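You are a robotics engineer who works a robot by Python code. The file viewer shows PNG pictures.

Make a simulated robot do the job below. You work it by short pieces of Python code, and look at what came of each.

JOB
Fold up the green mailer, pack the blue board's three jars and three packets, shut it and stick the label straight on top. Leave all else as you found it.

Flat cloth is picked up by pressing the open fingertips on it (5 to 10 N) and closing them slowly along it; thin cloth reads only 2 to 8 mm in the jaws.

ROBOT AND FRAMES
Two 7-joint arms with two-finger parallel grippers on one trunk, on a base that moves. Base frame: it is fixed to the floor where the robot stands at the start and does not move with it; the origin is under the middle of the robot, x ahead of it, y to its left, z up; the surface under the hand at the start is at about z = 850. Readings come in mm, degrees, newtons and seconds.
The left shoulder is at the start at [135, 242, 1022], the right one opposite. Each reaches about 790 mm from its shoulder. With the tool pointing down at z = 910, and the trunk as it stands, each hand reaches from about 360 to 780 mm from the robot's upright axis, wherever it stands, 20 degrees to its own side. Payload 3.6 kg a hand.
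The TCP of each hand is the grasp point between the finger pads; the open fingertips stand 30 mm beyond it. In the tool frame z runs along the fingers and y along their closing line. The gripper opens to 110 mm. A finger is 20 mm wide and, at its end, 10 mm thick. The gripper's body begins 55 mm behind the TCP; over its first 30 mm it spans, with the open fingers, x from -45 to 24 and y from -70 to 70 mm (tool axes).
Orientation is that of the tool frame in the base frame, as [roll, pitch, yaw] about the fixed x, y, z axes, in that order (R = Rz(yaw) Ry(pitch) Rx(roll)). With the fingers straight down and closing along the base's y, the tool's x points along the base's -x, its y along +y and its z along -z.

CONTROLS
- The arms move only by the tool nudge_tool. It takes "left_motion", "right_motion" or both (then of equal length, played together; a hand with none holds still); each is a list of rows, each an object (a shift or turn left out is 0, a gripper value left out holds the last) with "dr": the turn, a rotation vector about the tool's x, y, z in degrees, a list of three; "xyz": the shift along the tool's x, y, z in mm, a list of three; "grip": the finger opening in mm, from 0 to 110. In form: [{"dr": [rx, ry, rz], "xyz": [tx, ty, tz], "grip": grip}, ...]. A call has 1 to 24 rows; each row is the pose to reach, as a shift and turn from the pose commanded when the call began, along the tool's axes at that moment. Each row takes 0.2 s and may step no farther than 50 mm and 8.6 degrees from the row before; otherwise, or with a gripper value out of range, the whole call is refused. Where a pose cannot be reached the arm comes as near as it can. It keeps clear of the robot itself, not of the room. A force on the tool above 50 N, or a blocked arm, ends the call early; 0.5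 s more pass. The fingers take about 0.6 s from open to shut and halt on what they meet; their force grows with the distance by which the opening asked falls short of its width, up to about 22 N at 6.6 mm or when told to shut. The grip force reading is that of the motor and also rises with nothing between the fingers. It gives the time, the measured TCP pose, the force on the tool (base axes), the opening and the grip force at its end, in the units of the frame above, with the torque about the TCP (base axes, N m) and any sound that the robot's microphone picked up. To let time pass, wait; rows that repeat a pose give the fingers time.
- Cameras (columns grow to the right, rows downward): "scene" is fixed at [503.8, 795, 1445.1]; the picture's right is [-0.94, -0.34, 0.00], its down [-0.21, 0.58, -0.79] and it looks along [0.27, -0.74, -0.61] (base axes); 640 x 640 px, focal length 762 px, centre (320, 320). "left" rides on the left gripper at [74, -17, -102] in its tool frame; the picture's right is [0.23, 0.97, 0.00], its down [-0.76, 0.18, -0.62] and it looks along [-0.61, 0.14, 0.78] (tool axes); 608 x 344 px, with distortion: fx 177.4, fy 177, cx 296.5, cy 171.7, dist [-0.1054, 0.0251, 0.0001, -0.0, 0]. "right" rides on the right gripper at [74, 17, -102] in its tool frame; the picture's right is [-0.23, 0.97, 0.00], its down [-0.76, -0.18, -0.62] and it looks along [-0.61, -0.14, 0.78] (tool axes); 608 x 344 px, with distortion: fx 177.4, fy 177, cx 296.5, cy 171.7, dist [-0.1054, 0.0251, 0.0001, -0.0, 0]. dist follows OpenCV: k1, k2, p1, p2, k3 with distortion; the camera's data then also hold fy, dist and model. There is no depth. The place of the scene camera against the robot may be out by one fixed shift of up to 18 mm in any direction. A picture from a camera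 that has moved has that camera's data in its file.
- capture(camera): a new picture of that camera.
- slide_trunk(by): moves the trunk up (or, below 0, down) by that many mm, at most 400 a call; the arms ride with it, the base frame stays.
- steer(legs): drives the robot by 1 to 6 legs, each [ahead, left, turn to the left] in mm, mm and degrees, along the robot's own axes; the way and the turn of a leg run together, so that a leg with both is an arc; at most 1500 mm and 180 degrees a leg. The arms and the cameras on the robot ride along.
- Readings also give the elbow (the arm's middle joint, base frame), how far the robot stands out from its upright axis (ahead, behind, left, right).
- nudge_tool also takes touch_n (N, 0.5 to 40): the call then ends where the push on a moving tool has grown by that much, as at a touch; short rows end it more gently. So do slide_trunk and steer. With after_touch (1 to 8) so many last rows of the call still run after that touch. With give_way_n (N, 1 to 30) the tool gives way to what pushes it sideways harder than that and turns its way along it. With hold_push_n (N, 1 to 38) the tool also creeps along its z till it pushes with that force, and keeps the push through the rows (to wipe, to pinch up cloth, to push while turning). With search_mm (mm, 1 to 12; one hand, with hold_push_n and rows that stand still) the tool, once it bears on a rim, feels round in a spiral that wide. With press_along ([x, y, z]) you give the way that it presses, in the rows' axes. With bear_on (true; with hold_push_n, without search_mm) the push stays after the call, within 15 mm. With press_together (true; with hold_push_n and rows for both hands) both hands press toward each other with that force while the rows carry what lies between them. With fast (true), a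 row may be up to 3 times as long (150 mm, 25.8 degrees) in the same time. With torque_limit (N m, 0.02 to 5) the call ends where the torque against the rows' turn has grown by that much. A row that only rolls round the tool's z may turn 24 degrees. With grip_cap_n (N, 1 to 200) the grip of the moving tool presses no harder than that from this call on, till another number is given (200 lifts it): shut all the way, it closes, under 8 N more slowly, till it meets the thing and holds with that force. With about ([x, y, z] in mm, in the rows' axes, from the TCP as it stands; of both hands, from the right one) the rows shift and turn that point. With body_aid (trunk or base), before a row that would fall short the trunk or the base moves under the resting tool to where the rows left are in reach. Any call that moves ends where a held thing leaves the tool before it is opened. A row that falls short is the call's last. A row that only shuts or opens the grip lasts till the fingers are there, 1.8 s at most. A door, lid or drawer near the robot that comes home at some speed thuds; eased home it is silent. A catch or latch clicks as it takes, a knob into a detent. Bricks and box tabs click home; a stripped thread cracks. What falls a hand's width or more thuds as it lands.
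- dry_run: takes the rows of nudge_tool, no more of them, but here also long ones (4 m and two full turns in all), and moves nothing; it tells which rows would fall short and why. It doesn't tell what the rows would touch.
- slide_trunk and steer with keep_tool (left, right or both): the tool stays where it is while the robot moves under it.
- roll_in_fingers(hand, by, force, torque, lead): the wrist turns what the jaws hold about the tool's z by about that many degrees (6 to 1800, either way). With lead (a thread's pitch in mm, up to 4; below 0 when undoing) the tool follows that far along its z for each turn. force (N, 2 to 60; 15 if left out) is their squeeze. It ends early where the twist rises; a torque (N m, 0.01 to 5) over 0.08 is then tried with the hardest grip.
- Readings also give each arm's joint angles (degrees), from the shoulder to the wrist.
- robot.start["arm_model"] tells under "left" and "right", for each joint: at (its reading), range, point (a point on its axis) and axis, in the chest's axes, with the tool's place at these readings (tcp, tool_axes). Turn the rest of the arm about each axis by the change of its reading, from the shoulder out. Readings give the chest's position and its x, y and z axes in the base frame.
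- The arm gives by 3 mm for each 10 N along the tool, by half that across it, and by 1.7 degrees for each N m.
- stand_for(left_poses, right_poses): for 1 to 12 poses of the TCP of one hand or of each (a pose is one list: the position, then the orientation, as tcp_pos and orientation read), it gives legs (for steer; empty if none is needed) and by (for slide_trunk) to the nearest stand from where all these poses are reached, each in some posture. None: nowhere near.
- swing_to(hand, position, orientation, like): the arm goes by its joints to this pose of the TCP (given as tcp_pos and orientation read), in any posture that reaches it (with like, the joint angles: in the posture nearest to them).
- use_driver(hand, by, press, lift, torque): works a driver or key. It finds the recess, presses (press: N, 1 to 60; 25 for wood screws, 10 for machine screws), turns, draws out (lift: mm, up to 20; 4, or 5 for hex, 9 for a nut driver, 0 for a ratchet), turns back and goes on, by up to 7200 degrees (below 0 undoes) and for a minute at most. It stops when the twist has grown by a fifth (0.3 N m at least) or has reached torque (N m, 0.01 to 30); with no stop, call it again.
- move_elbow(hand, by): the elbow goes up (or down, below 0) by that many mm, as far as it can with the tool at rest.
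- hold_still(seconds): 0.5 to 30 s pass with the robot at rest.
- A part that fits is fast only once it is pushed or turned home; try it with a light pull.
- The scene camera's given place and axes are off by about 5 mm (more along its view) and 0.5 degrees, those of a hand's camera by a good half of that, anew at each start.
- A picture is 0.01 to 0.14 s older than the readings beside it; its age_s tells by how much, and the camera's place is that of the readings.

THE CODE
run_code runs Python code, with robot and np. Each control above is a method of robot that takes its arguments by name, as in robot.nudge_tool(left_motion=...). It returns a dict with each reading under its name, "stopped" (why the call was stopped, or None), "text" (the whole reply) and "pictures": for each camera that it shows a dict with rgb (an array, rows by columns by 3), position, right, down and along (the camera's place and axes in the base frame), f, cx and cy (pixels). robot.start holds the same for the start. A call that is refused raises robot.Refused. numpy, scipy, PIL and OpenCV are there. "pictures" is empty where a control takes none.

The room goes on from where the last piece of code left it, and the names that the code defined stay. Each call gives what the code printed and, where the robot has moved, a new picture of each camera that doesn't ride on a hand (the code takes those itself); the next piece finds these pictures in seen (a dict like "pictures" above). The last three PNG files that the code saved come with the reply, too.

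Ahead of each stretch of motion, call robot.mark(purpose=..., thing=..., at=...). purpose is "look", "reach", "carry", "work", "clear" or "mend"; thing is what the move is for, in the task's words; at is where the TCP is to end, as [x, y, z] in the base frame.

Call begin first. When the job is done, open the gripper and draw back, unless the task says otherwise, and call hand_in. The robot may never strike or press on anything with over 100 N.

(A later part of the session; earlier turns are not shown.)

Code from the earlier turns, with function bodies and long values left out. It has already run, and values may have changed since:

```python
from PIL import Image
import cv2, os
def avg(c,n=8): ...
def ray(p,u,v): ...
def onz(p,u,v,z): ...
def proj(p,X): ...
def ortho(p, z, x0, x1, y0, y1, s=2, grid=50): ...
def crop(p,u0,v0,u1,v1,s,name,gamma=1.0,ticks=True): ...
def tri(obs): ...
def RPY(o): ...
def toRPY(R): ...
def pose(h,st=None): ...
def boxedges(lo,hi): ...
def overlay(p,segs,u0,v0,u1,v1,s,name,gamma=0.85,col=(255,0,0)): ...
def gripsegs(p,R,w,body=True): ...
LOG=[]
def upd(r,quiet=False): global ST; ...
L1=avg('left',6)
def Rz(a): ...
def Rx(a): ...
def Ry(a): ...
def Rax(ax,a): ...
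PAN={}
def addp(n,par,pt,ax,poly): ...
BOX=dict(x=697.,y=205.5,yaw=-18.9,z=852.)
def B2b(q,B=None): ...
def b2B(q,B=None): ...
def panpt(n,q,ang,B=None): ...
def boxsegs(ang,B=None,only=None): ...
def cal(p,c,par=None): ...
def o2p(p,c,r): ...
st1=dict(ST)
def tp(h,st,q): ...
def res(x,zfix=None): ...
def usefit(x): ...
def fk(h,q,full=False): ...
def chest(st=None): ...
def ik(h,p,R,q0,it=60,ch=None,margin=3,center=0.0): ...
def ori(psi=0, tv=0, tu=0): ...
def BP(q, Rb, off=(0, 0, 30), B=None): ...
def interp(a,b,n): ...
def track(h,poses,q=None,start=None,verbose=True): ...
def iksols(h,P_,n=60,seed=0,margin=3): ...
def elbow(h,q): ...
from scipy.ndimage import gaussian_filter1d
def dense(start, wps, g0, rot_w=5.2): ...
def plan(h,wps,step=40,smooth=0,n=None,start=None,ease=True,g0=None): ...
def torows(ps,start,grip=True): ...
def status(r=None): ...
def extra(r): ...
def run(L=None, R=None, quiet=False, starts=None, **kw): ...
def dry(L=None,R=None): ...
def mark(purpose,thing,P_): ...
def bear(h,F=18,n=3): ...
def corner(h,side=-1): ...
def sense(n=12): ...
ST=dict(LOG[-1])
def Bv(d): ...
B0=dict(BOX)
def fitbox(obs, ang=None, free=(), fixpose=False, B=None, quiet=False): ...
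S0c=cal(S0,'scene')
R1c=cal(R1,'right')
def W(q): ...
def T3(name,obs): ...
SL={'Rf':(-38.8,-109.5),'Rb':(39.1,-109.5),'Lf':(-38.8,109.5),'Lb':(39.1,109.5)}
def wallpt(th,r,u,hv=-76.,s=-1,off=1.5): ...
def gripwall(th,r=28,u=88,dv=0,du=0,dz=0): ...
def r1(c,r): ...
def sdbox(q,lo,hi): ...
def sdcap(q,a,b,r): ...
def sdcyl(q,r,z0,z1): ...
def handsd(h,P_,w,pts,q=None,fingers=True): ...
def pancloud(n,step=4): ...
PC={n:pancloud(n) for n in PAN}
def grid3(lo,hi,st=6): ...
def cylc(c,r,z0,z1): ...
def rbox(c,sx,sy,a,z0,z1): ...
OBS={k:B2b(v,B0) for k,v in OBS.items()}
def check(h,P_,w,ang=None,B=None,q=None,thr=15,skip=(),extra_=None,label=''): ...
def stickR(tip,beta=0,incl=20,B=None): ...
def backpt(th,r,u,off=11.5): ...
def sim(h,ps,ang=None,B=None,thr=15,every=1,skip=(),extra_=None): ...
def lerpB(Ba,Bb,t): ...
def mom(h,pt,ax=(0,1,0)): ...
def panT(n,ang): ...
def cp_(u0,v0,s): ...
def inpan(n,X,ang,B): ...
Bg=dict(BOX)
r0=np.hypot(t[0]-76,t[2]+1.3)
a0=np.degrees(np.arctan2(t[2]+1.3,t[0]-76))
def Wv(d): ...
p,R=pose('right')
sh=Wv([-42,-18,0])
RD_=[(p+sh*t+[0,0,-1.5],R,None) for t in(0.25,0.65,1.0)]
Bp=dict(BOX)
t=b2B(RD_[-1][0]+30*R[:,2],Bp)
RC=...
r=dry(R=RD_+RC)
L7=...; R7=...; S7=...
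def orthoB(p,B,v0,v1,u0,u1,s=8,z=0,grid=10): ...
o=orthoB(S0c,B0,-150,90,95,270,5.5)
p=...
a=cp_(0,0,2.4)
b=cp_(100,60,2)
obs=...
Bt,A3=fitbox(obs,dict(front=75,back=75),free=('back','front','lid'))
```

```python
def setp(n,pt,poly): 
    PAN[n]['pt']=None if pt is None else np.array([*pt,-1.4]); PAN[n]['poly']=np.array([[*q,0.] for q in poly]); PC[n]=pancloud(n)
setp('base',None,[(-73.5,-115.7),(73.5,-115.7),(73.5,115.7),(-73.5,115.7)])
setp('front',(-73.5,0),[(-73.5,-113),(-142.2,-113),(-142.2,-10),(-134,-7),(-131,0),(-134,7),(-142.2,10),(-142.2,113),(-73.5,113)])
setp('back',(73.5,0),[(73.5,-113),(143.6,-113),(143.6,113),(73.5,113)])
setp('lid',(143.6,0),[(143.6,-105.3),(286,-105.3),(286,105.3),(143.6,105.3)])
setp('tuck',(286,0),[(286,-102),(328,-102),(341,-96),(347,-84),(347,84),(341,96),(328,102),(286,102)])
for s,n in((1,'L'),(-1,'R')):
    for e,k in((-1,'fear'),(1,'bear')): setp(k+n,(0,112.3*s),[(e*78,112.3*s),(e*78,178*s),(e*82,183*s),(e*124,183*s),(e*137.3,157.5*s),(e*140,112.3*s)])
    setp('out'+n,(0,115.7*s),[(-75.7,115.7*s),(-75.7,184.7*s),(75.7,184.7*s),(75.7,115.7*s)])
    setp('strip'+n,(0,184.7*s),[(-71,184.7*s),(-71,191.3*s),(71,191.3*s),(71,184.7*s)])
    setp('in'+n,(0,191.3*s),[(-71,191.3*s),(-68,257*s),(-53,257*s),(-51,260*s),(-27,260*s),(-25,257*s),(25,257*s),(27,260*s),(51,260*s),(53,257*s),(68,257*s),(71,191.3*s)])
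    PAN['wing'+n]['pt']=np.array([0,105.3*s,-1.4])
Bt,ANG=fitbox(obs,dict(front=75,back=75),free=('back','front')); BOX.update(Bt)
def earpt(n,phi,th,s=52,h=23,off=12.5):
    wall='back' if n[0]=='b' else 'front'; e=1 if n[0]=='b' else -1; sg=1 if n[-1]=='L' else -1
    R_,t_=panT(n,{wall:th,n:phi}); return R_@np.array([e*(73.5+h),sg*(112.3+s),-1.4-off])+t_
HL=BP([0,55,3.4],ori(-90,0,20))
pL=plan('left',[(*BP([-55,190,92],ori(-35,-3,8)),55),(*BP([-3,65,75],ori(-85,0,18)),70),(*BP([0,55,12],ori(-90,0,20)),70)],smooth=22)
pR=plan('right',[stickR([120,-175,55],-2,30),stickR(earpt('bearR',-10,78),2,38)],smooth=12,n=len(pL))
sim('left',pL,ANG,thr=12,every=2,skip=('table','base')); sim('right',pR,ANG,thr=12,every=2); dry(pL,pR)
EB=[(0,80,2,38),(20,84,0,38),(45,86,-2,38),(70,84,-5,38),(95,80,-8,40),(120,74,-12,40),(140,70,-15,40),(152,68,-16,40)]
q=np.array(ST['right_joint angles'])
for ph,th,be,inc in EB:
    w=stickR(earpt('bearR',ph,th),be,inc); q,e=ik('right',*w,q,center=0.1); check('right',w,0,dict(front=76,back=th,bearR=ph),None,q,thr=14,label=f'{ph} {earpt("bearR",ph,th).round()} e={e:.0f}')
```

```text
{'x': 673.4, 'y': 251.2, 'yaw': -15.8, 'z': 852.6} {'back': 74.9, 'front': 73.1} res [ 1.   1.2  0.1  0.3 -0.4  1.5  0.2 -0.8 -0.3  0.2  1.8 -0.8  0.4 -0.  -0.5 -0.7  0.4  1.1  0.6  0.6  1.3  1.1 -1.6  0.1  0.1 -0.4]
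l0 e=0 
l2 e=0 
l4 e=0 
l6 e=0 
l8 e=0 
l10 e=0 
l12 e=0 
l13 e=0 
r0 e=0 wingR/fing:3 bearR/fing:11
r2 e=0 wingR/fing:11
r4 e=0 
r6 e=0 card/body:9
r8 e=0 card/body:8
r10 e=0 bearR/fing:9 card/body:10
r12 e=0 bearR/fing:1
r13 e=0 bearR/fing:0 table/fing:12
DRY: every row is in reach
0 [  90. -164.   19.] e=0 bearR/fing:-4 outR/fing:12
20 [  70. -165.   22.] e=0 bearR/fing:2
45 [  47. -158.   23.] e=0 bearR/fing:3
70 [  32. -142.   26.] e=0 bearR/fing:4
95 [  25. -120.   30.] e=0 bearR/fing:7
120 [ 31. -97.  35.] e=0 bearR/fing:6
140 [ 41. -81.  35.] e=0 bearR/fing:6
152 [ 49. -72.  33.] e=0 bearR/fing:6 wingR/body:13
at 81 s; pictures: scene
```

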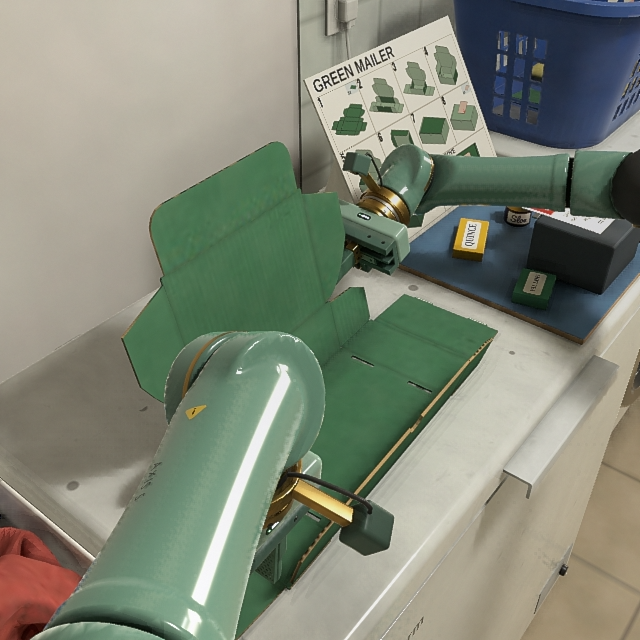

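```python
pR=plan('right',[stickR([122,-145,56],-3,30),stickR([103,-160,21],-1,42)],smooth=10,n=len(pL))
sim('right',pR,ANG,thr=16,every=2)
mark('reach','green mailer',pL[-1][:2]); run(L=pL,R=pR,quiet=True)
run(L=plan('left',[BP([0,55,2.0],ori(-90,0,20))],n=3),quiet=True)
mark('work','green mailer',HL); bear('left',24,3)
R7=cal(avg('right',3),'right'); overlay(R7,boxsegs(ANG),0,0,608,260,2.4,'c2.png',0.7)
```

```text
r0 e=0 wingR/fing:3 bearR/fing:12 lid/fing:14
r2 e=0 wingR/fing:8 bearR/fing:13
r4 e=0 bearR/fing:15 wingR/fing:16
r6 e=0 
r8 e=0 bearR/fing:13
r10 e=0 bearR/fing:7
r12 e=0 bearR/fing:2
r13 e=0 bearR/fing:2
  >> None ["left joints allow a turn about the tool's z of: [170.0, -210.0]", "right joints allow a turn about the tool's z of: [290.0, -60.0]"]
  >> None ["left joints allow a turn about the tool's z of: [170.0, -210.0]"]
  >> None ["left joints allow a turn about the tool's z of: [170.0, -210.0]"]
left  tip[ 1.  55.6  3.7] z_ax[ 0.   -0.35 -0.94] y_ax[1. 0. 0.] F[-1.2 -0.3 24.2] T[-0.04  0.2  -0.08] w=69.5 gf=0.0 q=[ 94  35 -95  95 114 -75  -9]
right tip[ 101.4 -160.    23.8] z_ax[ 0.01  0.74 -0.67] y_ax[ 1.   -0.02 -0.  ] F[ 0.3  0.1 -0.1] T[ 0.02 -0.02  0.01] w=0.1 gf=15.8 q=[  86   28  -85   50  -74   81 -106]
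at 87 s; pictures: scene, c2.png
```

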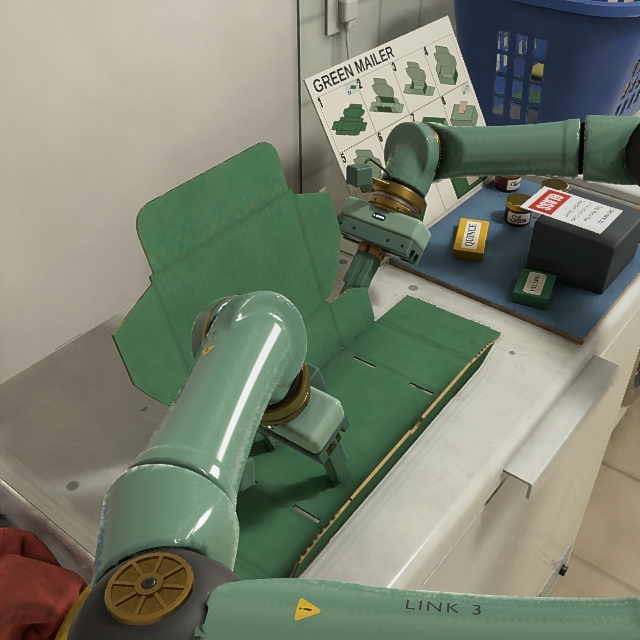

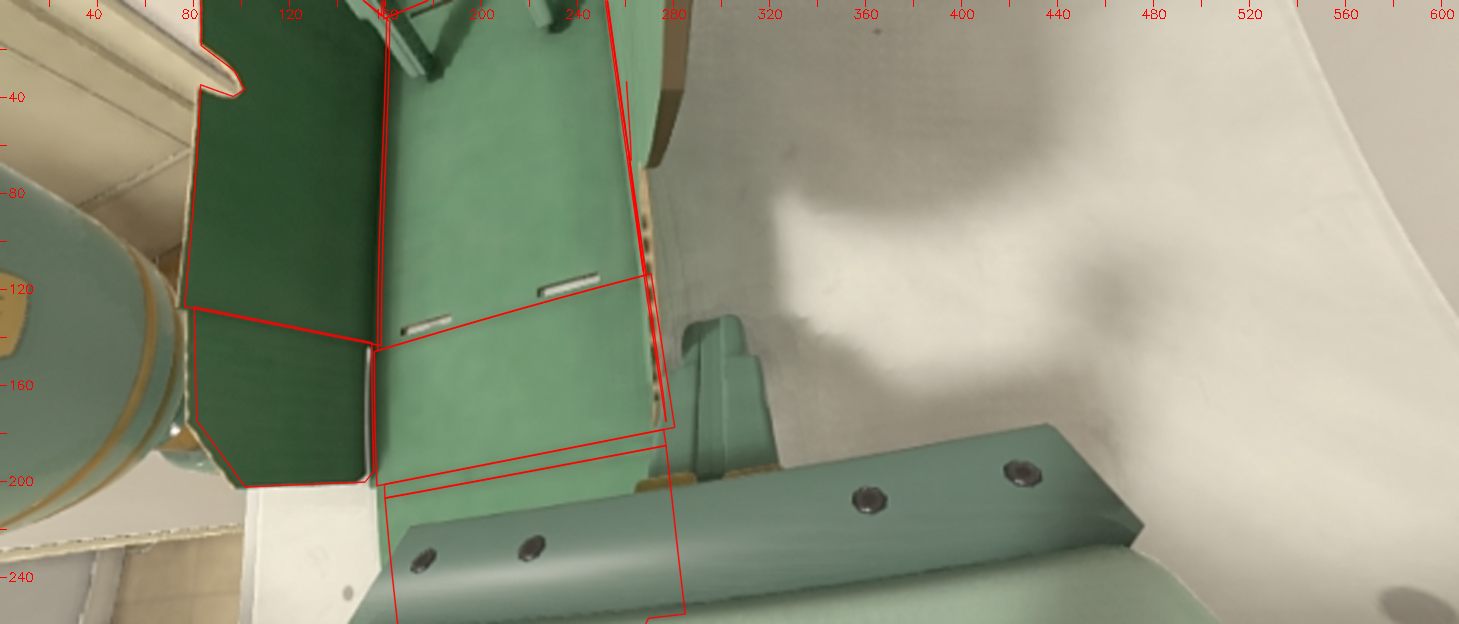

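```python
EB=[(0,80,0,42,12.5),(20,84,0,41,12),(45,86,-2,40,11),(70,84,-5,40,10),(95,80,-8,40,8),(120,74,-12,40,8),(140,70,-15,40,8),(152,68,-17,40,8)]
pR=plan('right',[stickR(earpt('bearR',ph,th,50,22,off),be,inc) for ph,th,be,inc,off in EB],step=18,smooth=3)
mark('work','green mailer',pR[-1][:2]); run(R=pR,touch_n=None) if False else run(R=pR)
R7=cal(avg('right',3),'right'); overlay(R7,boxsegs(dict(front=73,back=68,bearR=150)),0,0,608,260,2.4,'c2.png',0.7)
```

```text
>> None ["right joints allow a turn about the tool's z of: [290.0, -120.0]"]
t 89.7
left  tip[ 1.  55.6  3.7] z_ax[ 0.   -0.35 -0.94] y_ax[1. 0. 0.] F[-0.7  0.3 23.6] T[-0.04  0.21 -0.04] w=69.5 gf=0.2 q=[ 94  35 -95  95 114 -75  -9]
right tip[ 55.5 -72.8  26.9] z_ax[ 0.22  0.73 -0.64] y_ax[ 0.96 -0.29  0.  ] F[0.7 0.1 1. ] T[ 0.01 -0.01 -0.02] w=0.1 gf=15.3 q=[ 85  37 -88  87 -84  45 -53]
at 90 s; pictures: scene, c2.png
```

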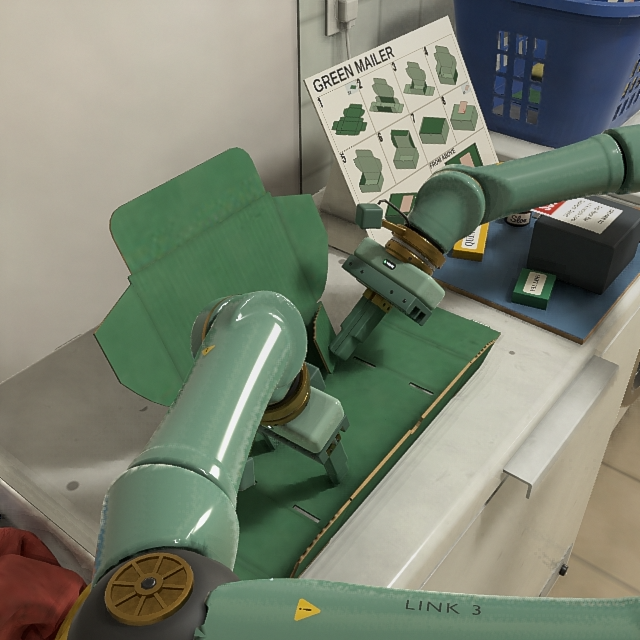

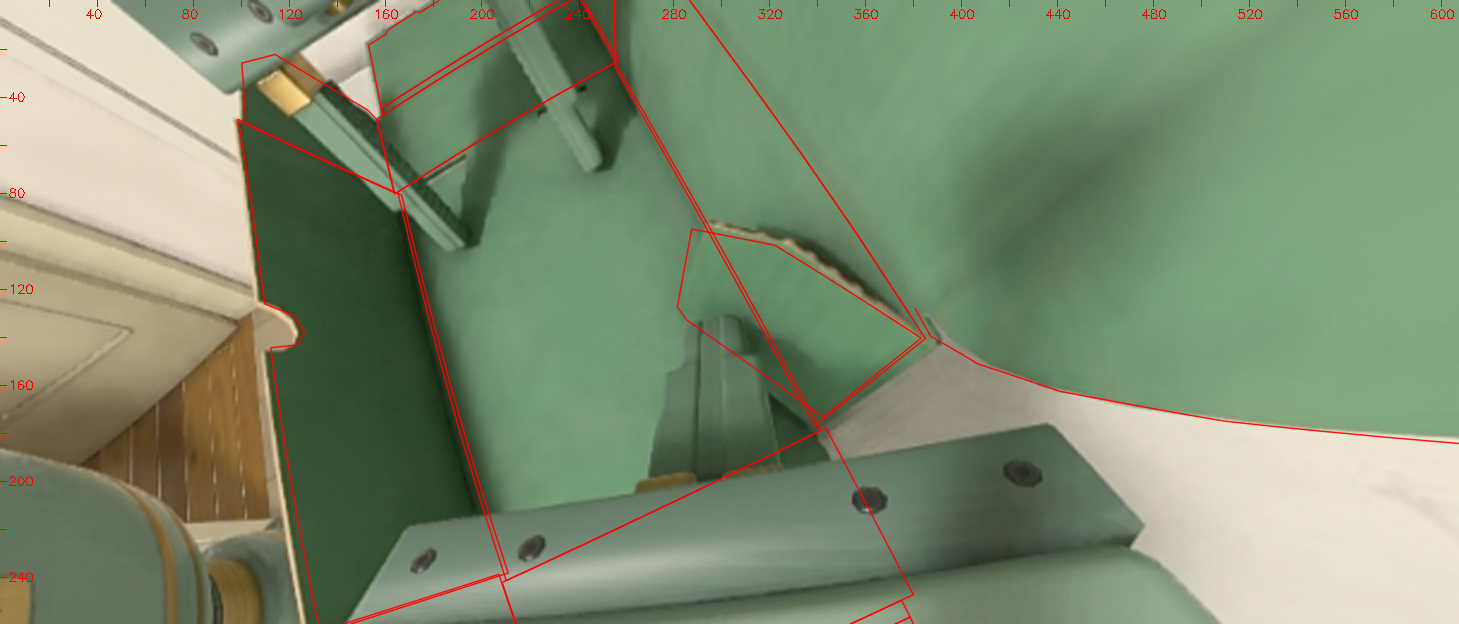

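```python
pR=plan('right',[stickR([30,-95,29],-12,40),stickR([12,-135,28],-6,40),stickR([-45,-200,26],0,42),stickR([-100,-203,23],2,42),stickR([-104,-161,21],3,42)],smooth=10,step=36)
sim('right',pR,dict(front=73,back=72,bearR=90),thr=12,every=1); dry(R=pR)
mark('reach','green mailer',pR[-1][:2]); run(R=pR)
R7=cal(avg('right',3),'right'); overlay(R7,boxsegs(dict(front=73,back=72,bearR=90)),100,0,608,260,2.6,'c2.png',0.7)
S7=cal(avg('scene',3),'scene'); overlay(S7,boxsegs(dict(front=73,back=72,bearR=90)),80,130,520,470,3,'c1.png',0.7)
```

```text
r0 e=0 bearR/fing:-7 wingR/body:12
r1 e=0 bearR/fing:-3
r2 e=0 
r3 e=0 
r4 e=0 
r5 e=0 
r6 e=0 fearR/fing:11
r7 e=0 fearR/fing:2
r8 e=0 fearR/fing:0
DRY: every row is in reach
  >> None ["right joints allow a turn about the tool's z of: [280.0, -90.0]"]
t 92.1
left  tip[ 0.9 55.6  3.7] z_ax[ 0.   -0.34 -0.94] y_ax[ 1. -0.  0.] F[-1.2  1.8 23.7] T[ 0.06  0.23 -0.02] w=69.5 gf=0.0 q=[ 94  35 -95  95 114 -75  -9]
right tip[-106.  -162.1   21.2] z_ax[-0.03  0.75 -0.67] y_ax[1.   0.04 0.  ] F[ 0.2 -6.   2.7] T[ 0.02 -0.   -0.07] w=0.1 gf=15.7 q=[ 79  61 -87 113 -78  57 -78]
at 92 s; pictures: scene, c2.png, c1.png
```

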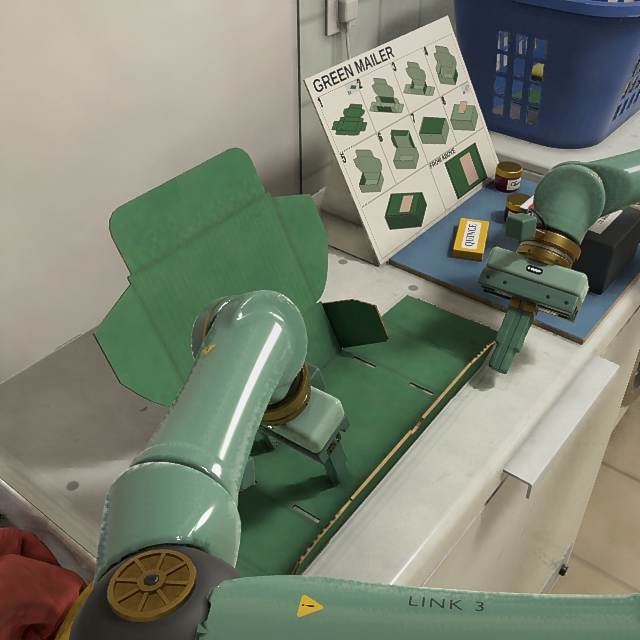

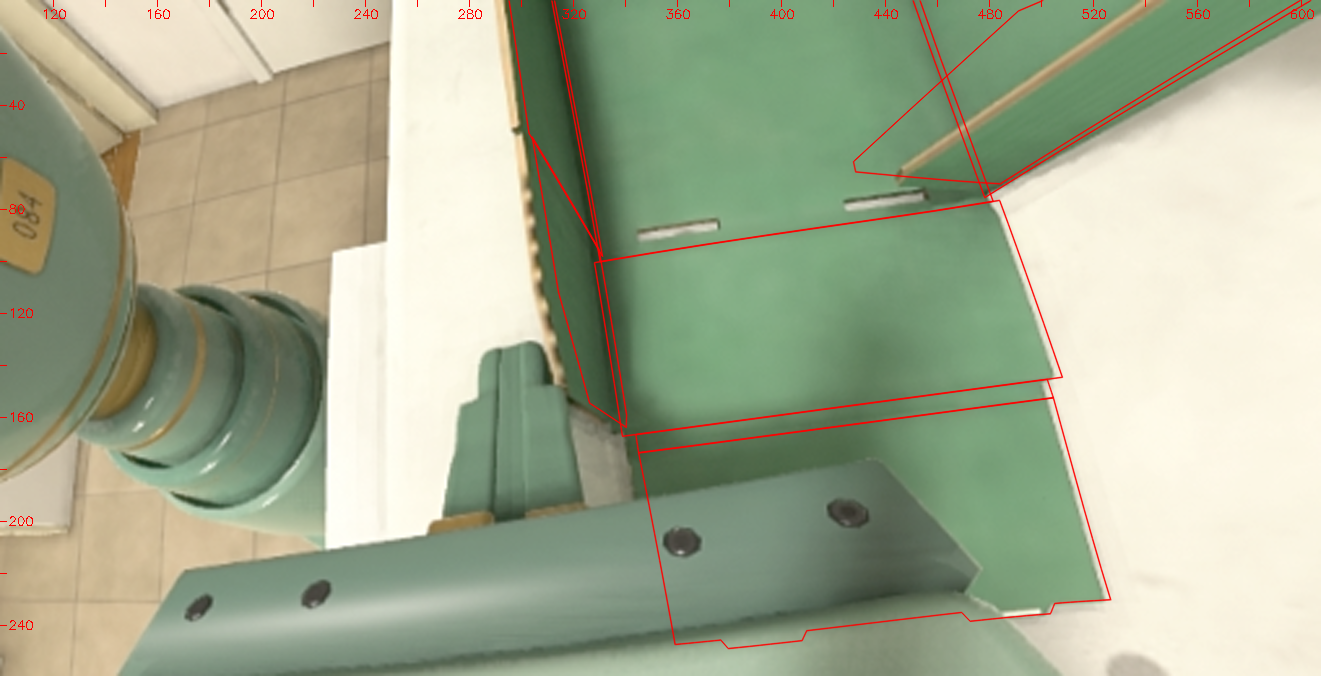

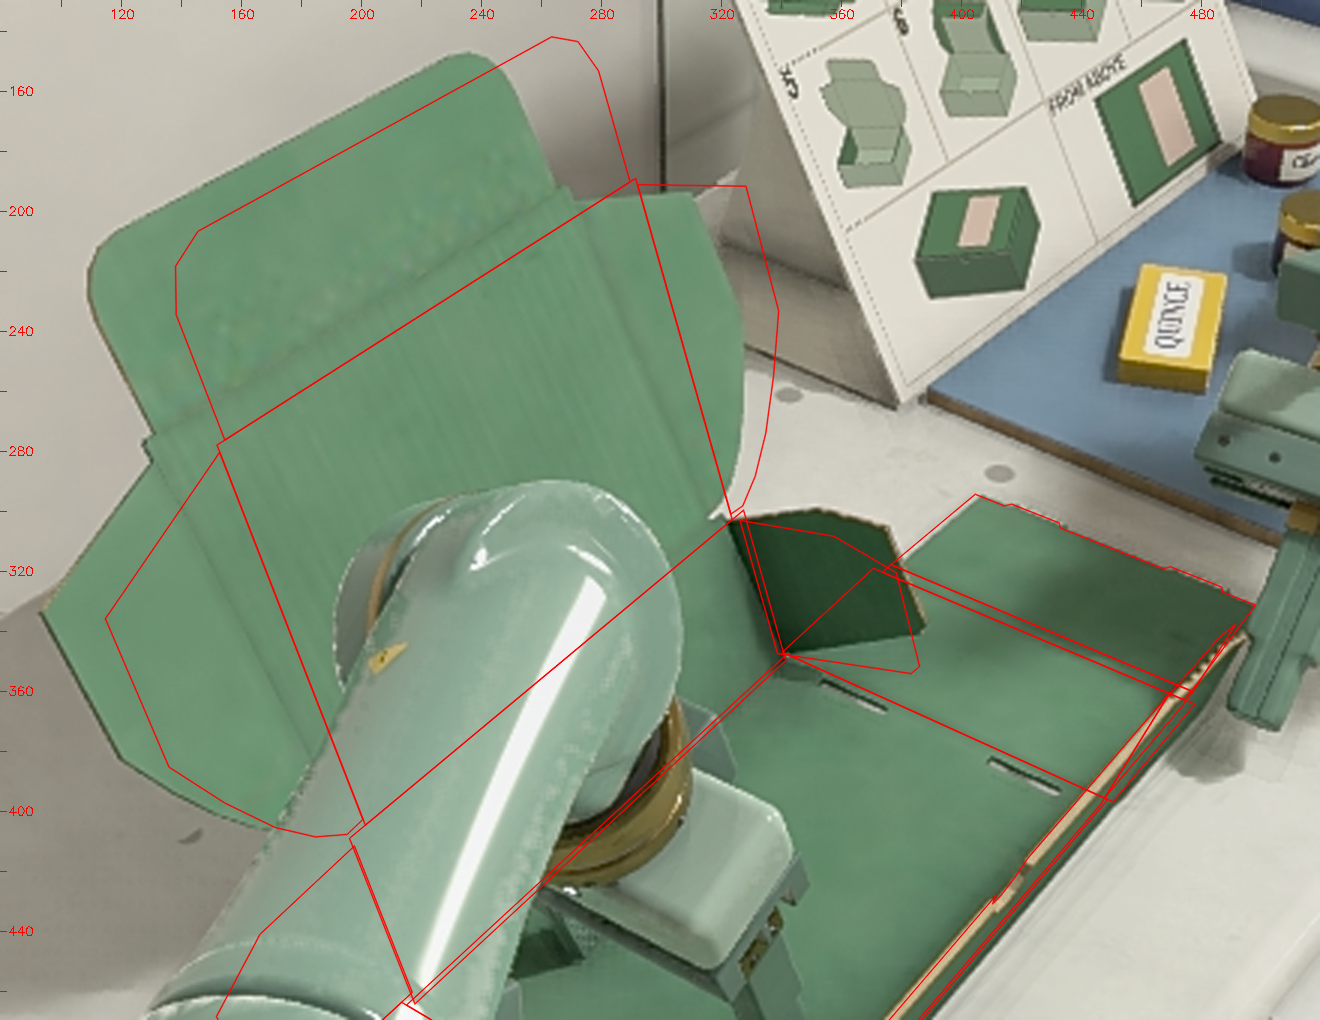

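```python
EF=[(0,80,3,42,12.5,57),(20,84,3,41,12,55),(45,86,4,40,11,53),(70,84,6,40,10,51),(95,80,8,40,8,50),(120,75,10,40,8,50),(142,72,10,40,8,50),(158,70,10,40,8,50)]
pR=plan('right',[stickR([-104,-168,21],3,42)]+[stickR(earpt('fearR',ph,th,s,22,off),be,inc) for ph,th,be,inc,off,s in EF],step=18,smooth=2)
sim('right',pR[::2],dict(front=73,back=65,bearR=80,fearR=170),thr=12,skip=('fearR',)); dry(R=pR)
mark('work','green mailer',pR[-1][:2]); run(R=pR)
R7=cal(avg('right',3),'right'); overlay(R7,boxsegs(dict(front=70,back=65,bearR=80,fearR=158)),100,0,608,260,2.6,'c2.png',0.7)
```

```text
r0 e=0 
r1 e=0 
r2 e=0 
r3 e=0 
r4 e=0 
r5 e=0 bearR/body:10
DRY: every row is in reach
  >> None ["right joints allow a turn about the tool's z of: [300.0, -90.0]"]
t 94.6
left  tip[ 1.  55.5  3.7] z_ax[ 0.   -0.35 -0.94] y_ax[1. 0. 0.] F[-0.1  1.4 23.7] T[-0.02  0.17 -0.05] w=69.5 gf=0.0 q=[ 94  35 -95  95 114 -75  -9]
right tip[-56.6 -66.3  29.7] z_ax[-0.14  0.75 -0.65] y_ax[0.98 0.18 0.  ] F[ 0.1 -0.2  0.4] T[-0.01  0.01 -0.02] w=0.1 gf=15.6 q=[ 83  40 -88  96 -77  62 -81]
at 95 s; pictures: scene, c2.png
```

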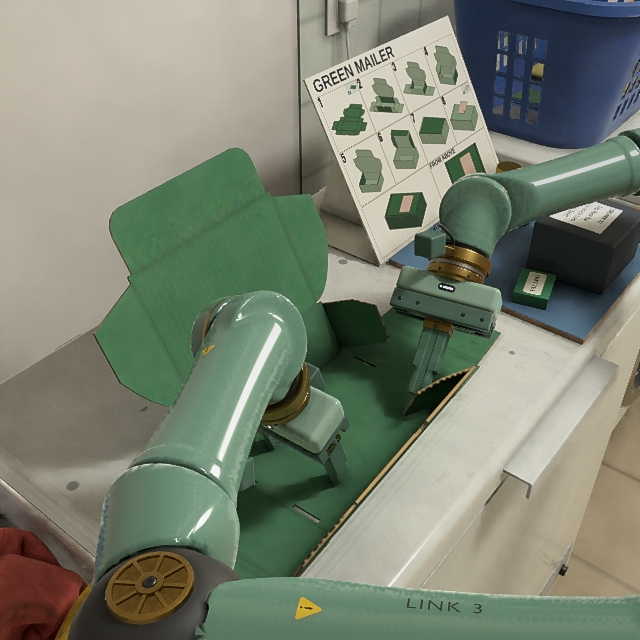

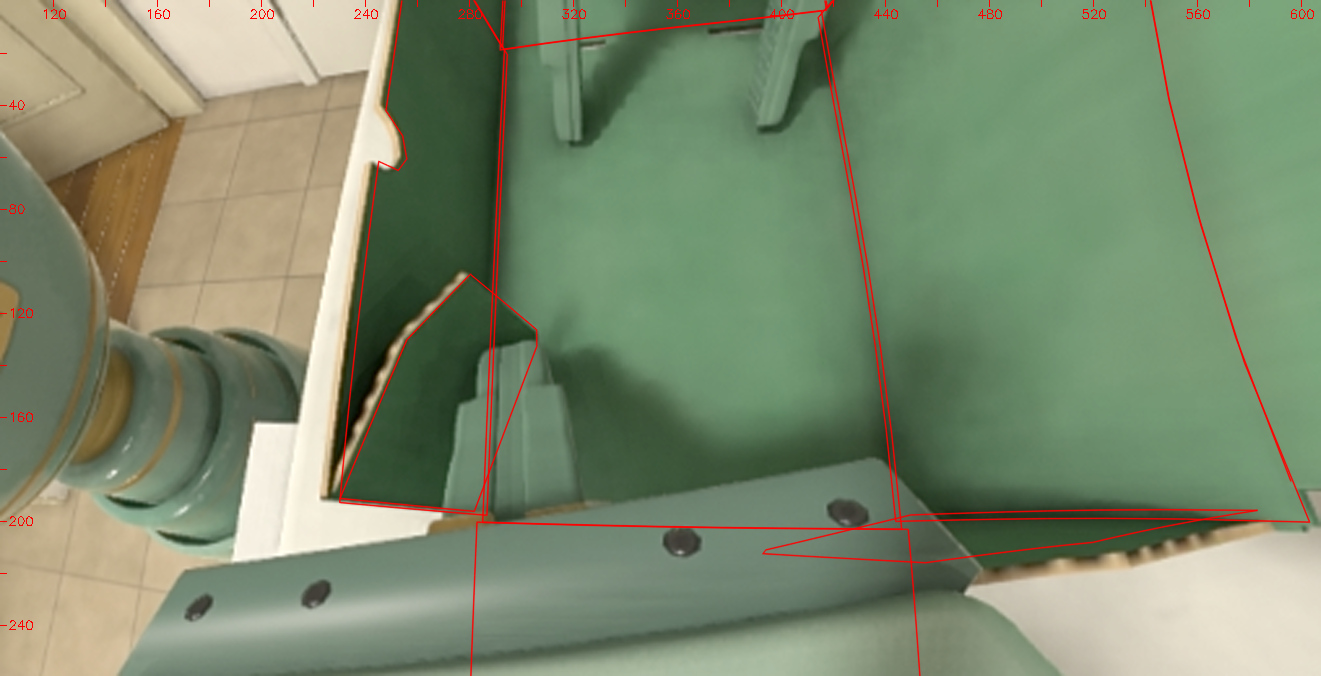

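```python
S8=cal(avg('scene',4),'scene')
L1c=cal(L1,'left')
def onW(p,uv,axis,val):
    o,d=ray(p,*uv); ob=b2B(o,B0); db=Rz(-B0['yaw'])@d; return (ob+db*(val-ob[axis])/db[axis]).round(0)
a=cp_(0,0,2.4)
T3('rim corner near right',[(L7,a(812,139)),(L1c,(274.5,88))]); T3('rim near left',[(L7,a(1135,290)),(L1c,(379.5,129.5))])
T3('yellow lobe tip',[(L7,a(985,345)),(L1c,(351,152))]); T3('yellow fold',[(L7,a(865,378)),(L1c,(322,148))])
print('table left edge',onW(L7,a(738,230),2,-12),onW(L7,a(722,290),2,-12),'rim right side',onW(L7,a(745,300),2,8),onW(L7,a(700,430),2,8))
print('yellow top from scene',[onW(S8,(105,578),1,u) for u in(340,360,380,400)])
print('red top from scene',[onW(S8,(10,527),1,u) for u in(340,360,380,400)])
```

```text
rim corner near right [-189.9  312.   -61.6] [0.5 0.5]
rim near left [-188.2  480.8    9.5] [1.4 1.4]
yellow lobe tip [-107.5  486.3  -55.1] [2.7 2.7]
yellow fold [-62.  431.7 -82.7] [20.1 20.1]
table left edge [-148.  283.  -12.] [-114.  284.  -12.] rim right side [-122.  294.    8.] [-28. 296.   8.]
yellow top from scene [array([-52., 340.,  98.]), array([-93., 360., 161.]), array([-135.,  380.,  223.]), array([-176.,  400.,  286.])]
red top from scene [array([ 96., 340.,  36.]), array([ 36., 360., 107.]), array([-24., 380., 177.]), array([-84., 400., 247.])]
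at 95 s; pictures: none, as the robot has not moved
```

```python
def campose(h,st,ref):
    p,R=pose(h,st); p0,R0_=pose(h,ref[1]); q=dict(ref[0])
    q['position']=p+R@(R0_.T@(ref[0]['position']-p0))
    for k in('right','down','along'): q[k]=R@(R0_.T@ref[0][k])
    return q
st63=[l for l in LOG if abs(l['time']-63.4)<0.06][0]
Rk=campose('right',st63,(R1c,st1))
for nm,uv in(('yellow peak',(208.5,30.5)),('yellow near',(188,53)),('red peak',(254,6)),('rim far-left corner',(181,51)),('rim near corner',(164,74))): print(nm,[onW(Rk,uv,1,u) for u in(300,330,360,400,450)])
T3('y',[(S8,(105,578)),(Rk,(208.5,30.5))]); T3('r',[(S8,(10,527)),(Rk,(254,6))])
```

```text
yellow peak [array([-29., 300.,  61.]), array([-38., 330.,  56.]), array([-47., 360.,  51.]), array([-59., 400.,  44.]), array([-74., 450.,  36.])]
yellow near [array([-96., 300.,  35.]), array([-109.,  330.,   29.]), array([-123.,  360.,   23.]), array([-140.,  400.,   14.]), array([-163.,  450.,    3.])]
red peak [array([ 78., 300.,  73.]), array([ 76., 330.,  69.]), array([ 74., 360.,  66.]), array([ 72., 400.,  60.]), array([ 68., 450.,  54.])]
rim far-left corner [array([-108.,  300.,   44.]), array([-122.,  330.,   38.]), array([-136.,  360.,   32.]), array([-155.,  400.,   24.]), array([-178.,  450.,   14.])]
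rim near corner [array([-179.,  300.,   14.]), array([-198.,  330.,    6.]), array([-216.,  360.,   -2.]), array([-241.,  400.,  -13.]), array([-272.,  450.,  -26.])]
y [-31.9 326.6  58.9] [5.2 5.2]
r [ 73.5 348.3  65.8] [2. 2.]
at 95 s; pictures: none, as the robot has not moved
```

```python
OBS['rim']=B2b(grid3([-190,296,0],[330,312,10],6),B0)
OBS['cloth']=B2b(np.r_[grid3([-120,312,0],[200,325,40],8),grid3([-120,325,0],[200,450,64],8)],B0)
B2=dict(BOX); sh=Wv([0,-23,0]); B2.update(x=BOX['x']+sh[0],y=BOX['y']+sh[1],yaw=B0['yaw']+0.3)
def carry(P_,Ba,Bb): return B2b(b2B(P_[0],Ba),Bb), Rz(Bb['yaw']-Ba['yaw'])@P_[1]
HR=ori(-90,0,-20)
pR=plan('right',[(*BP([-30,-58,45],ori(-88,0,-38)),0),(*BP([-3,-50,52],ori(-90,0,-24),B=B2),40),(*BP([0,-52,34],HR,B=B2),66)],smooth=8,n=7)
P0=pose('left'); pL=[(*P0,None)]*2+plan('left',[carry(P0,BOX,B2)],n=5)
sim('right',pR,dict(front=68,back=65,bearR=78,fearR=110),B2,thr=12); dry(pL,pR)
mark('carry','green mailer',pL[-1][:2]); run(L=pL,R=pR); BOX.update(B2)
ANG=dict(front=68,back=65,bearR=78,fearR=80)
R7=cal(avg('right',3),'right'); overlay(R7,boxsegs(ANG),100,0,608,260,2.6,'c2.png',0.7)
S7=cal(avg('scene',3),'scene'); overlay(S7,boxsegs(ANG),80,230,520,640,3,'c1.png',0.7)
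L7=cal(avg('left',3),'left'); overlay(L7,boxsegs(ANG),100,0,608,260,2.6,'c3.png',0.7)
```

```text
r0 e=0 fearR/fing:-7 fearR/brack:9 bearR/body:11
r1 e=0 fearR/fing:3
r2 e=0 fearR/fing:12
r3 e=0 
r4 e=0 
r5 e=0 
r6 e=0 fearR/fing:10
DRY: every row is in reach
  >> stopped in row 7 (left hand): the force on the tool passed its limit at 63 N (the readings are from after the stop); the commanded pose is now the measured one ["left joints allow a turn about the tool's z of: [170.0, -220.0]", "right joints allow a turn about the tool's z of: [250.0, -120.0]", 'stops so far: 1, the hardest at 63 N', 'stopped in row 7 (left hand): the force on the tool passed its limit at 63 N (the readings are from after the stop); the commanded pose is now the measured one']
t 96.4
left  tip[ 3.5 41.7  3.7] z_ax[-0.01 -0.33 -0.94] y_ax[ 1.   -0.03  0.  ] F[ 0.8 -1.2  3.3] T[-0.08  0.1   0.06] w=69.3 gf=0.1 q=[ 94  33 -95  93 115 -76  -9]
right tip[ -8.8 -70.3  46.7] z_ax[ 0.02  0.45 -0.89] y_ax[ 1.   -0.03  0.01] F[-0.6 -0.2 -0.3] T[ 0.01  0.05 -0.01] w=66.0 gf=0.0 q=[100  31 -98  95 -96  68 -51]
at 96 s; hardest force stop 63 N; pictures: scene, c2.png, c1.png, c3.png
```

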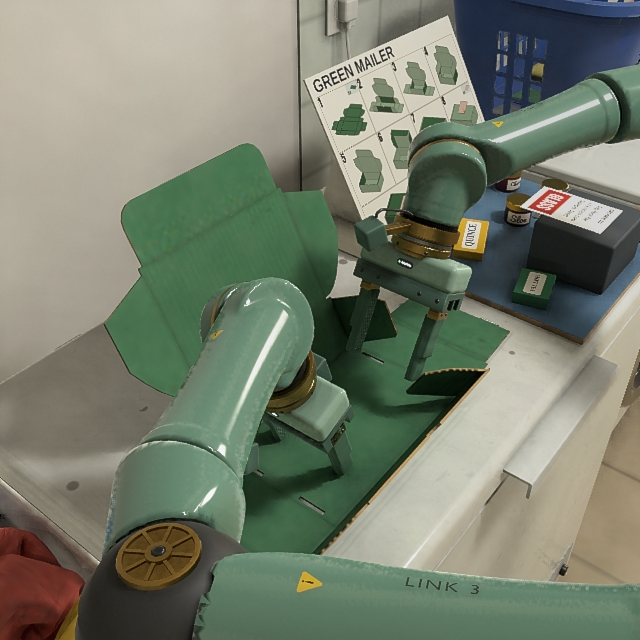

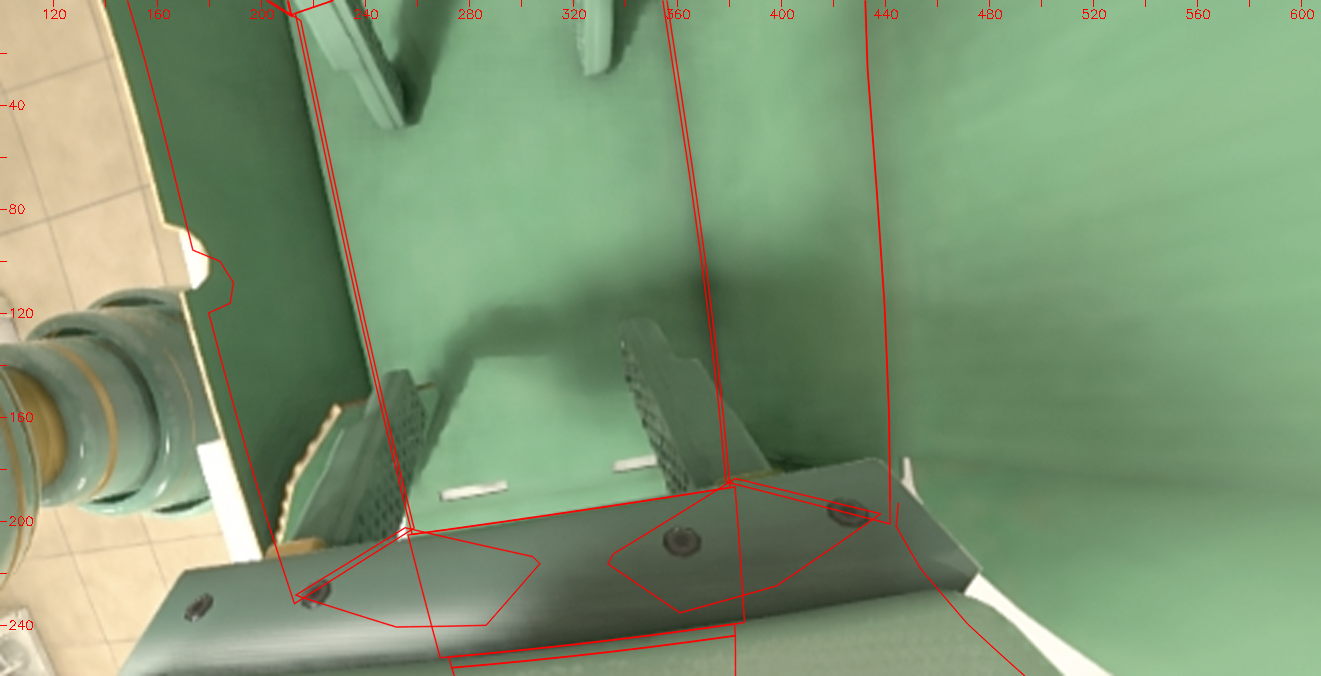

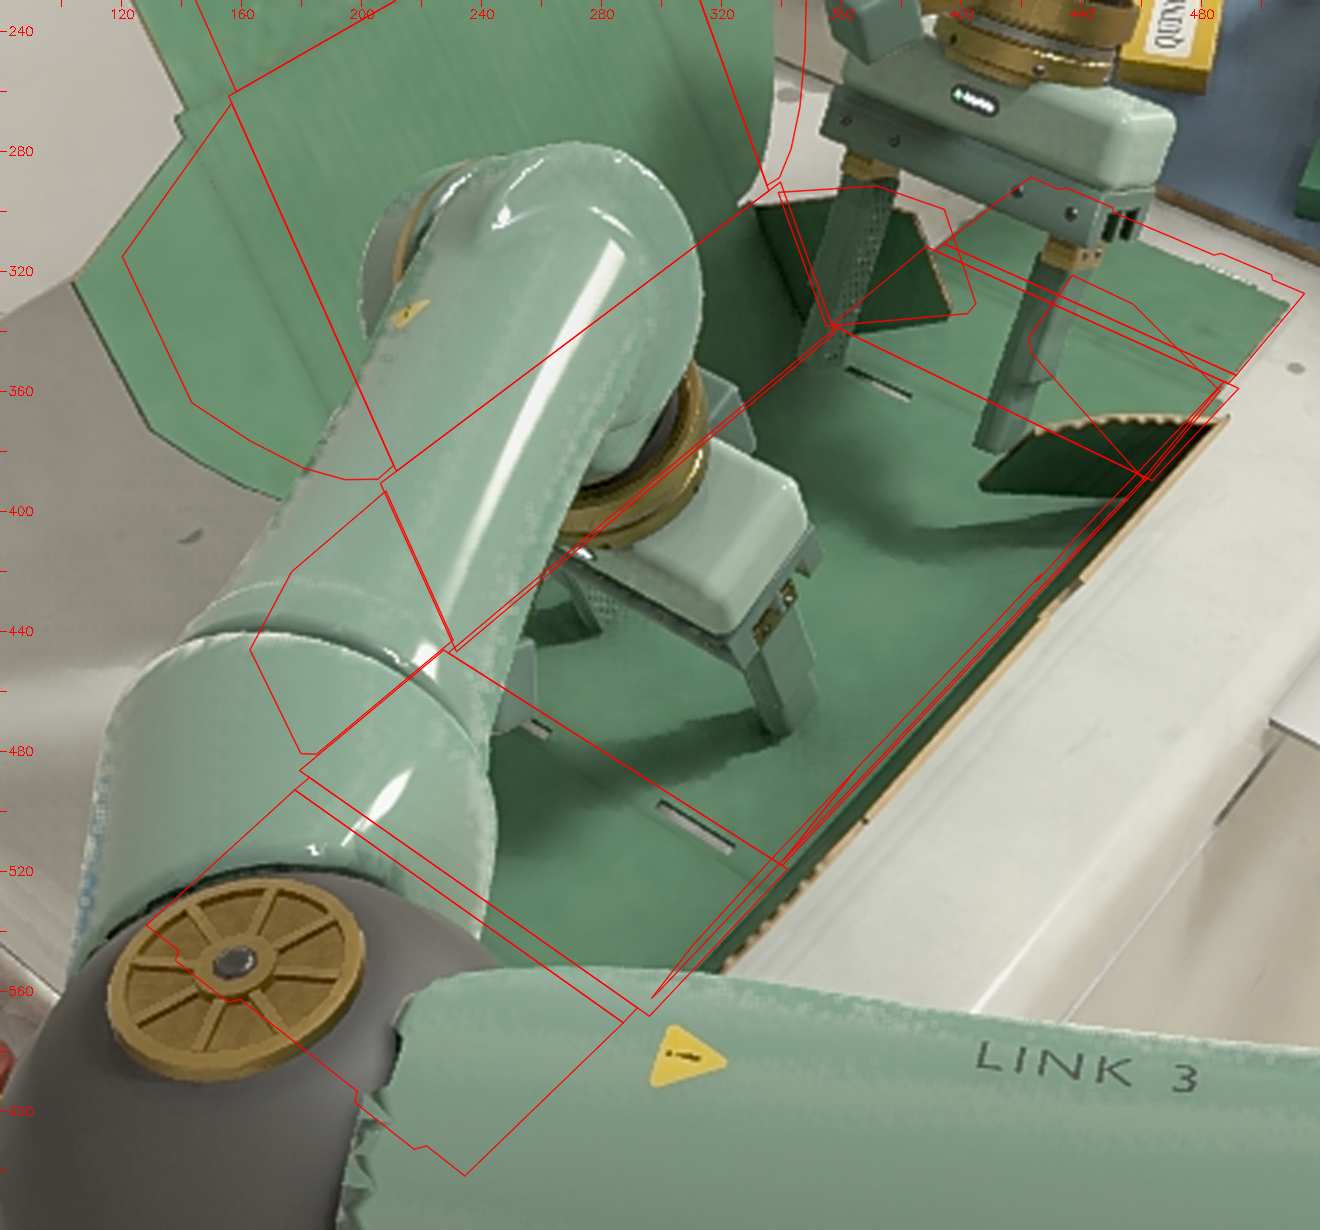

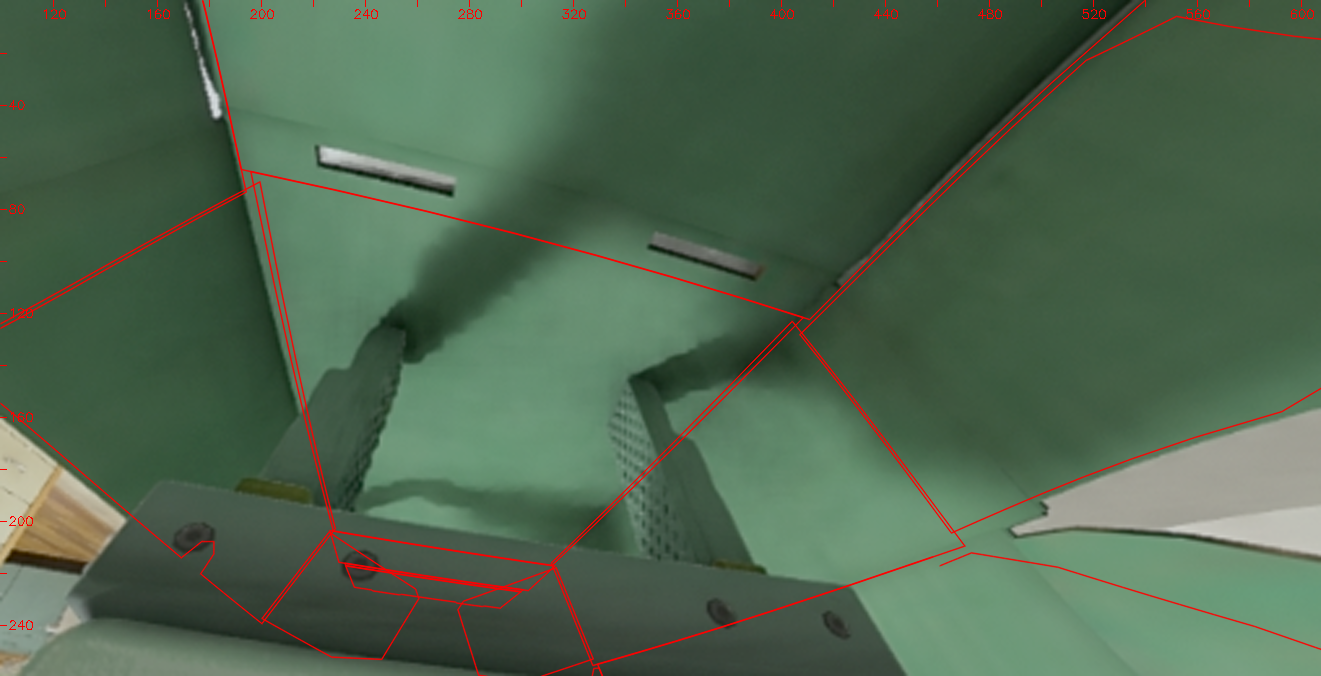

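```python
a=cp_(100,0,2.6); b=cp_(80,230,3)
obs=[(S7,'inR',(-68,-257),b(1289,303)),(S7,'base',SL['Rb'],b(880,384)),(S7,'base',SL['Lf'],b(696,828)),(S7,'wingL',(258.8,163.6),b(73,283)),(S7,'lid',(286,105),b(175,119)),(S7,'front',(-142.2,113),b(865,821)),(S7,'front',(-142.2,-113),b(1228,417)),(S7,'bearR',(82,-183),b(952,314)),(S7,'fearR',(-82,-183),b(979,485)),
(L7,'base',SL['Lf'],a(386,170)),(L7,'base',SL['Lb'],a(705,256)),(L7,'lid',(143.6,105.3),a(1012,531)),(R7,'base',SL['Rf'],a(474,491))]
Bt,A3=fitbox(obs,dict(ANG,fearR=135),free=('back','front','bearR','fearR')); BOX.update(Bt); ANG=A3; print('W of blank',W([Bt['x'],Bt['y'],Bt['z']]),Bt['yaw']-B0['yaw'])
print(W(panpt('inL',(0,257),ANG)),W(panpt('inR',(0,-257),ANG))); status()
```

```text
{'x': 668.7, 'y': 242.6, 'yaw': -17.9, 'z': 852.6} {'back': 61.4, 'front': 60.0, 'bearR': 79.2, 'fearR': 139.3} res [-0.4  1.3 -1.   0.6 -1.5  0.3 -0.4  0.6  0.5  1.  -0.2  0.2 -0.1  0.6 -0.4 -0.3 -0.9  0.1  0.4  1.8 -0.9  0.7 -6.1 -1.1 -0.2 -2. ]
W of blank [-38.4  23.7   0. ] 0.9573113054508795
[-42.7 280.7   0. ] [ -34.1 -233.3    0. ]
left  tip[ 3.8 51.5  3.7] z_ax[ 0.01 -0.33 -0.94] y_ax[1.   0.01 0.  ] F[ 0.8 -1.2  3.3] T[-0.08  0.1   0.06] w=69.3 gf=0.1 q=[ 94  33 -95  93 115 -76  -9]
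right tip[ -4.4 -60.9  46.7] z_ax[ 0.01  0.45 -0.89] y_ax[1.   0.   0.01] F[-0.6 -0.2 -0.3] T[ 0.    0.05 -0.01] w=66.0 gf=0.0 q=[100  31 -98  95 -96  68 -51]
at 96 s; pictures: none, as the robot has not moved
```

```python
B2=dict(BOX); sh=Wv([0,-12,0]); B2.update(x=BOX['x']+sh[0],y=BOX['y']+sh[1])
def stickL(tip,lean=40,psi=0,B=None,tv=0): return BP(tip,ori(psi,tv,lean),B=B)
P0=pose('left'); P1=carry(P0,BOX,B2)
pL=plan('left',[(P1[0]+[0,0,0.2],P1[1])],n=3)
pL+=plan('left',[(*BP([0,66,70],ori(-80,0,22),B=B2),40),(*BP([-70,130,98],ori(-40,0,30),B=B2),10),(*stickL([-122,165,70],38,-5,B2),0),(*stickL([-115,167,22],40,0,B2),0)],start=pL[-1][:2],smooth=14,g0=70)
pR=plan('right',[(*BP([-2,-56,54],ori(-90,0,-24),B=B2),6)],n=3); pR+=[pR[-1]]*4
pR+=plan('right',[(*BP([0,-48,45],HR,B=B2),40),(*BP([0,-48,10],HR,B=B2),66)],start=pR[-1][:2],g0=6,n=6,smooth=4)
A4=dict(ANG,fearR=80); sim('left',pL,A4,B2,thr=12,skip=('base','table')); sim('right',pR[6:],A4,B2,thr=14,every=2,skip=('base','table')); dry(pL,pR)
EFL=[(0,80,40,11,55),(20,84,39,11,55),(45,86,38,11,53),(70,84,36,10,51),(95,80,35,9,50),(120,73,33,10,50),(142,66,32,11,50),(162,62,32,11,50)]
q=np.array([110,40,-100,110,130,-90,100.])
for n in('fearL','bearL'):
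  for ph,th,le,off,s in EFL:
    w=stickL(earpt(n,ph,th,s,22,off),le,0,B2); q,e=ik('left',*w,q,center=0.1); A5=dict(A4); A5[n]=ph; A5['front' if n[0]=='f' else 'back']=th
    if n=='bearL': A5['fearL']=80
    check('left',w,0,A5,B2,q,thr=12,label=f'{n} {ph} {earpt(n,ph,th,s,22,off).round()} e={e:.0f}')
```

```text
l0 e=0 
l1 e=0 
l2 e=0 
l3 e=0 
l4 e=0 
l5 e=0 
l6 e=0 
l7 e=0 
l8 e=0 
l9 e=0 
l10 e=0 
l11 e=0 
l12 e=0 
l13 e=0 
l14 e=0 
l15 e=0 fearL/fing:5
l16 e=0 fearL/fing:4
r0 e=0 
r2 e=0 
r4 e=0 
r6 e=0 
DRY: every row is in reach
fearL 0 [-88. 167.  18.] e=0 fearL/fing:-4
fearL 20 [-67. 168.  21.] e=0 fearL/fing:0
fearL 45 [-45. 158.  23.] e=0 fearL/fing:1
fearL 70 [-32. 139.  25.] e=0 fearL/fing:1
fearL 95 [-27. 117.  29.] e=0 fearL/fing:3
fearL 120 [-34.  96.  34.] e=0 fearL/fing:1
fearL 142 [-46.  80.  35.] e=0 fearL/fing:2
fearL 162 [-61.  68.  30.] e=0 fearL/fing:4
bearL 0 [ 88. 167.  18.] e=0 bearL/fing:-4 wingL/body:7
bearL 20 [ 67. 168.  21.] e=0 bearL/fing:1 wingL/body:6
bearL 45 [ 45. 158.  23.] e=0 bearL/fing:0 wingL/body:12
bearL 70 [ 32. 139.  25.] e=0 bearL/fing:2
bearL 95 [ 27. 117.  29.] e=0 bearL/fing:2
bearL 120 [34. 96. 34.] e=0 bearL/fing:1
bearL 142 [46. 80. 35.] e=0 bearL/fing:3
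bearL 162 [61. 68. 30.] e=0 bearL/fing:4
at 96 s; pictures: scene
```

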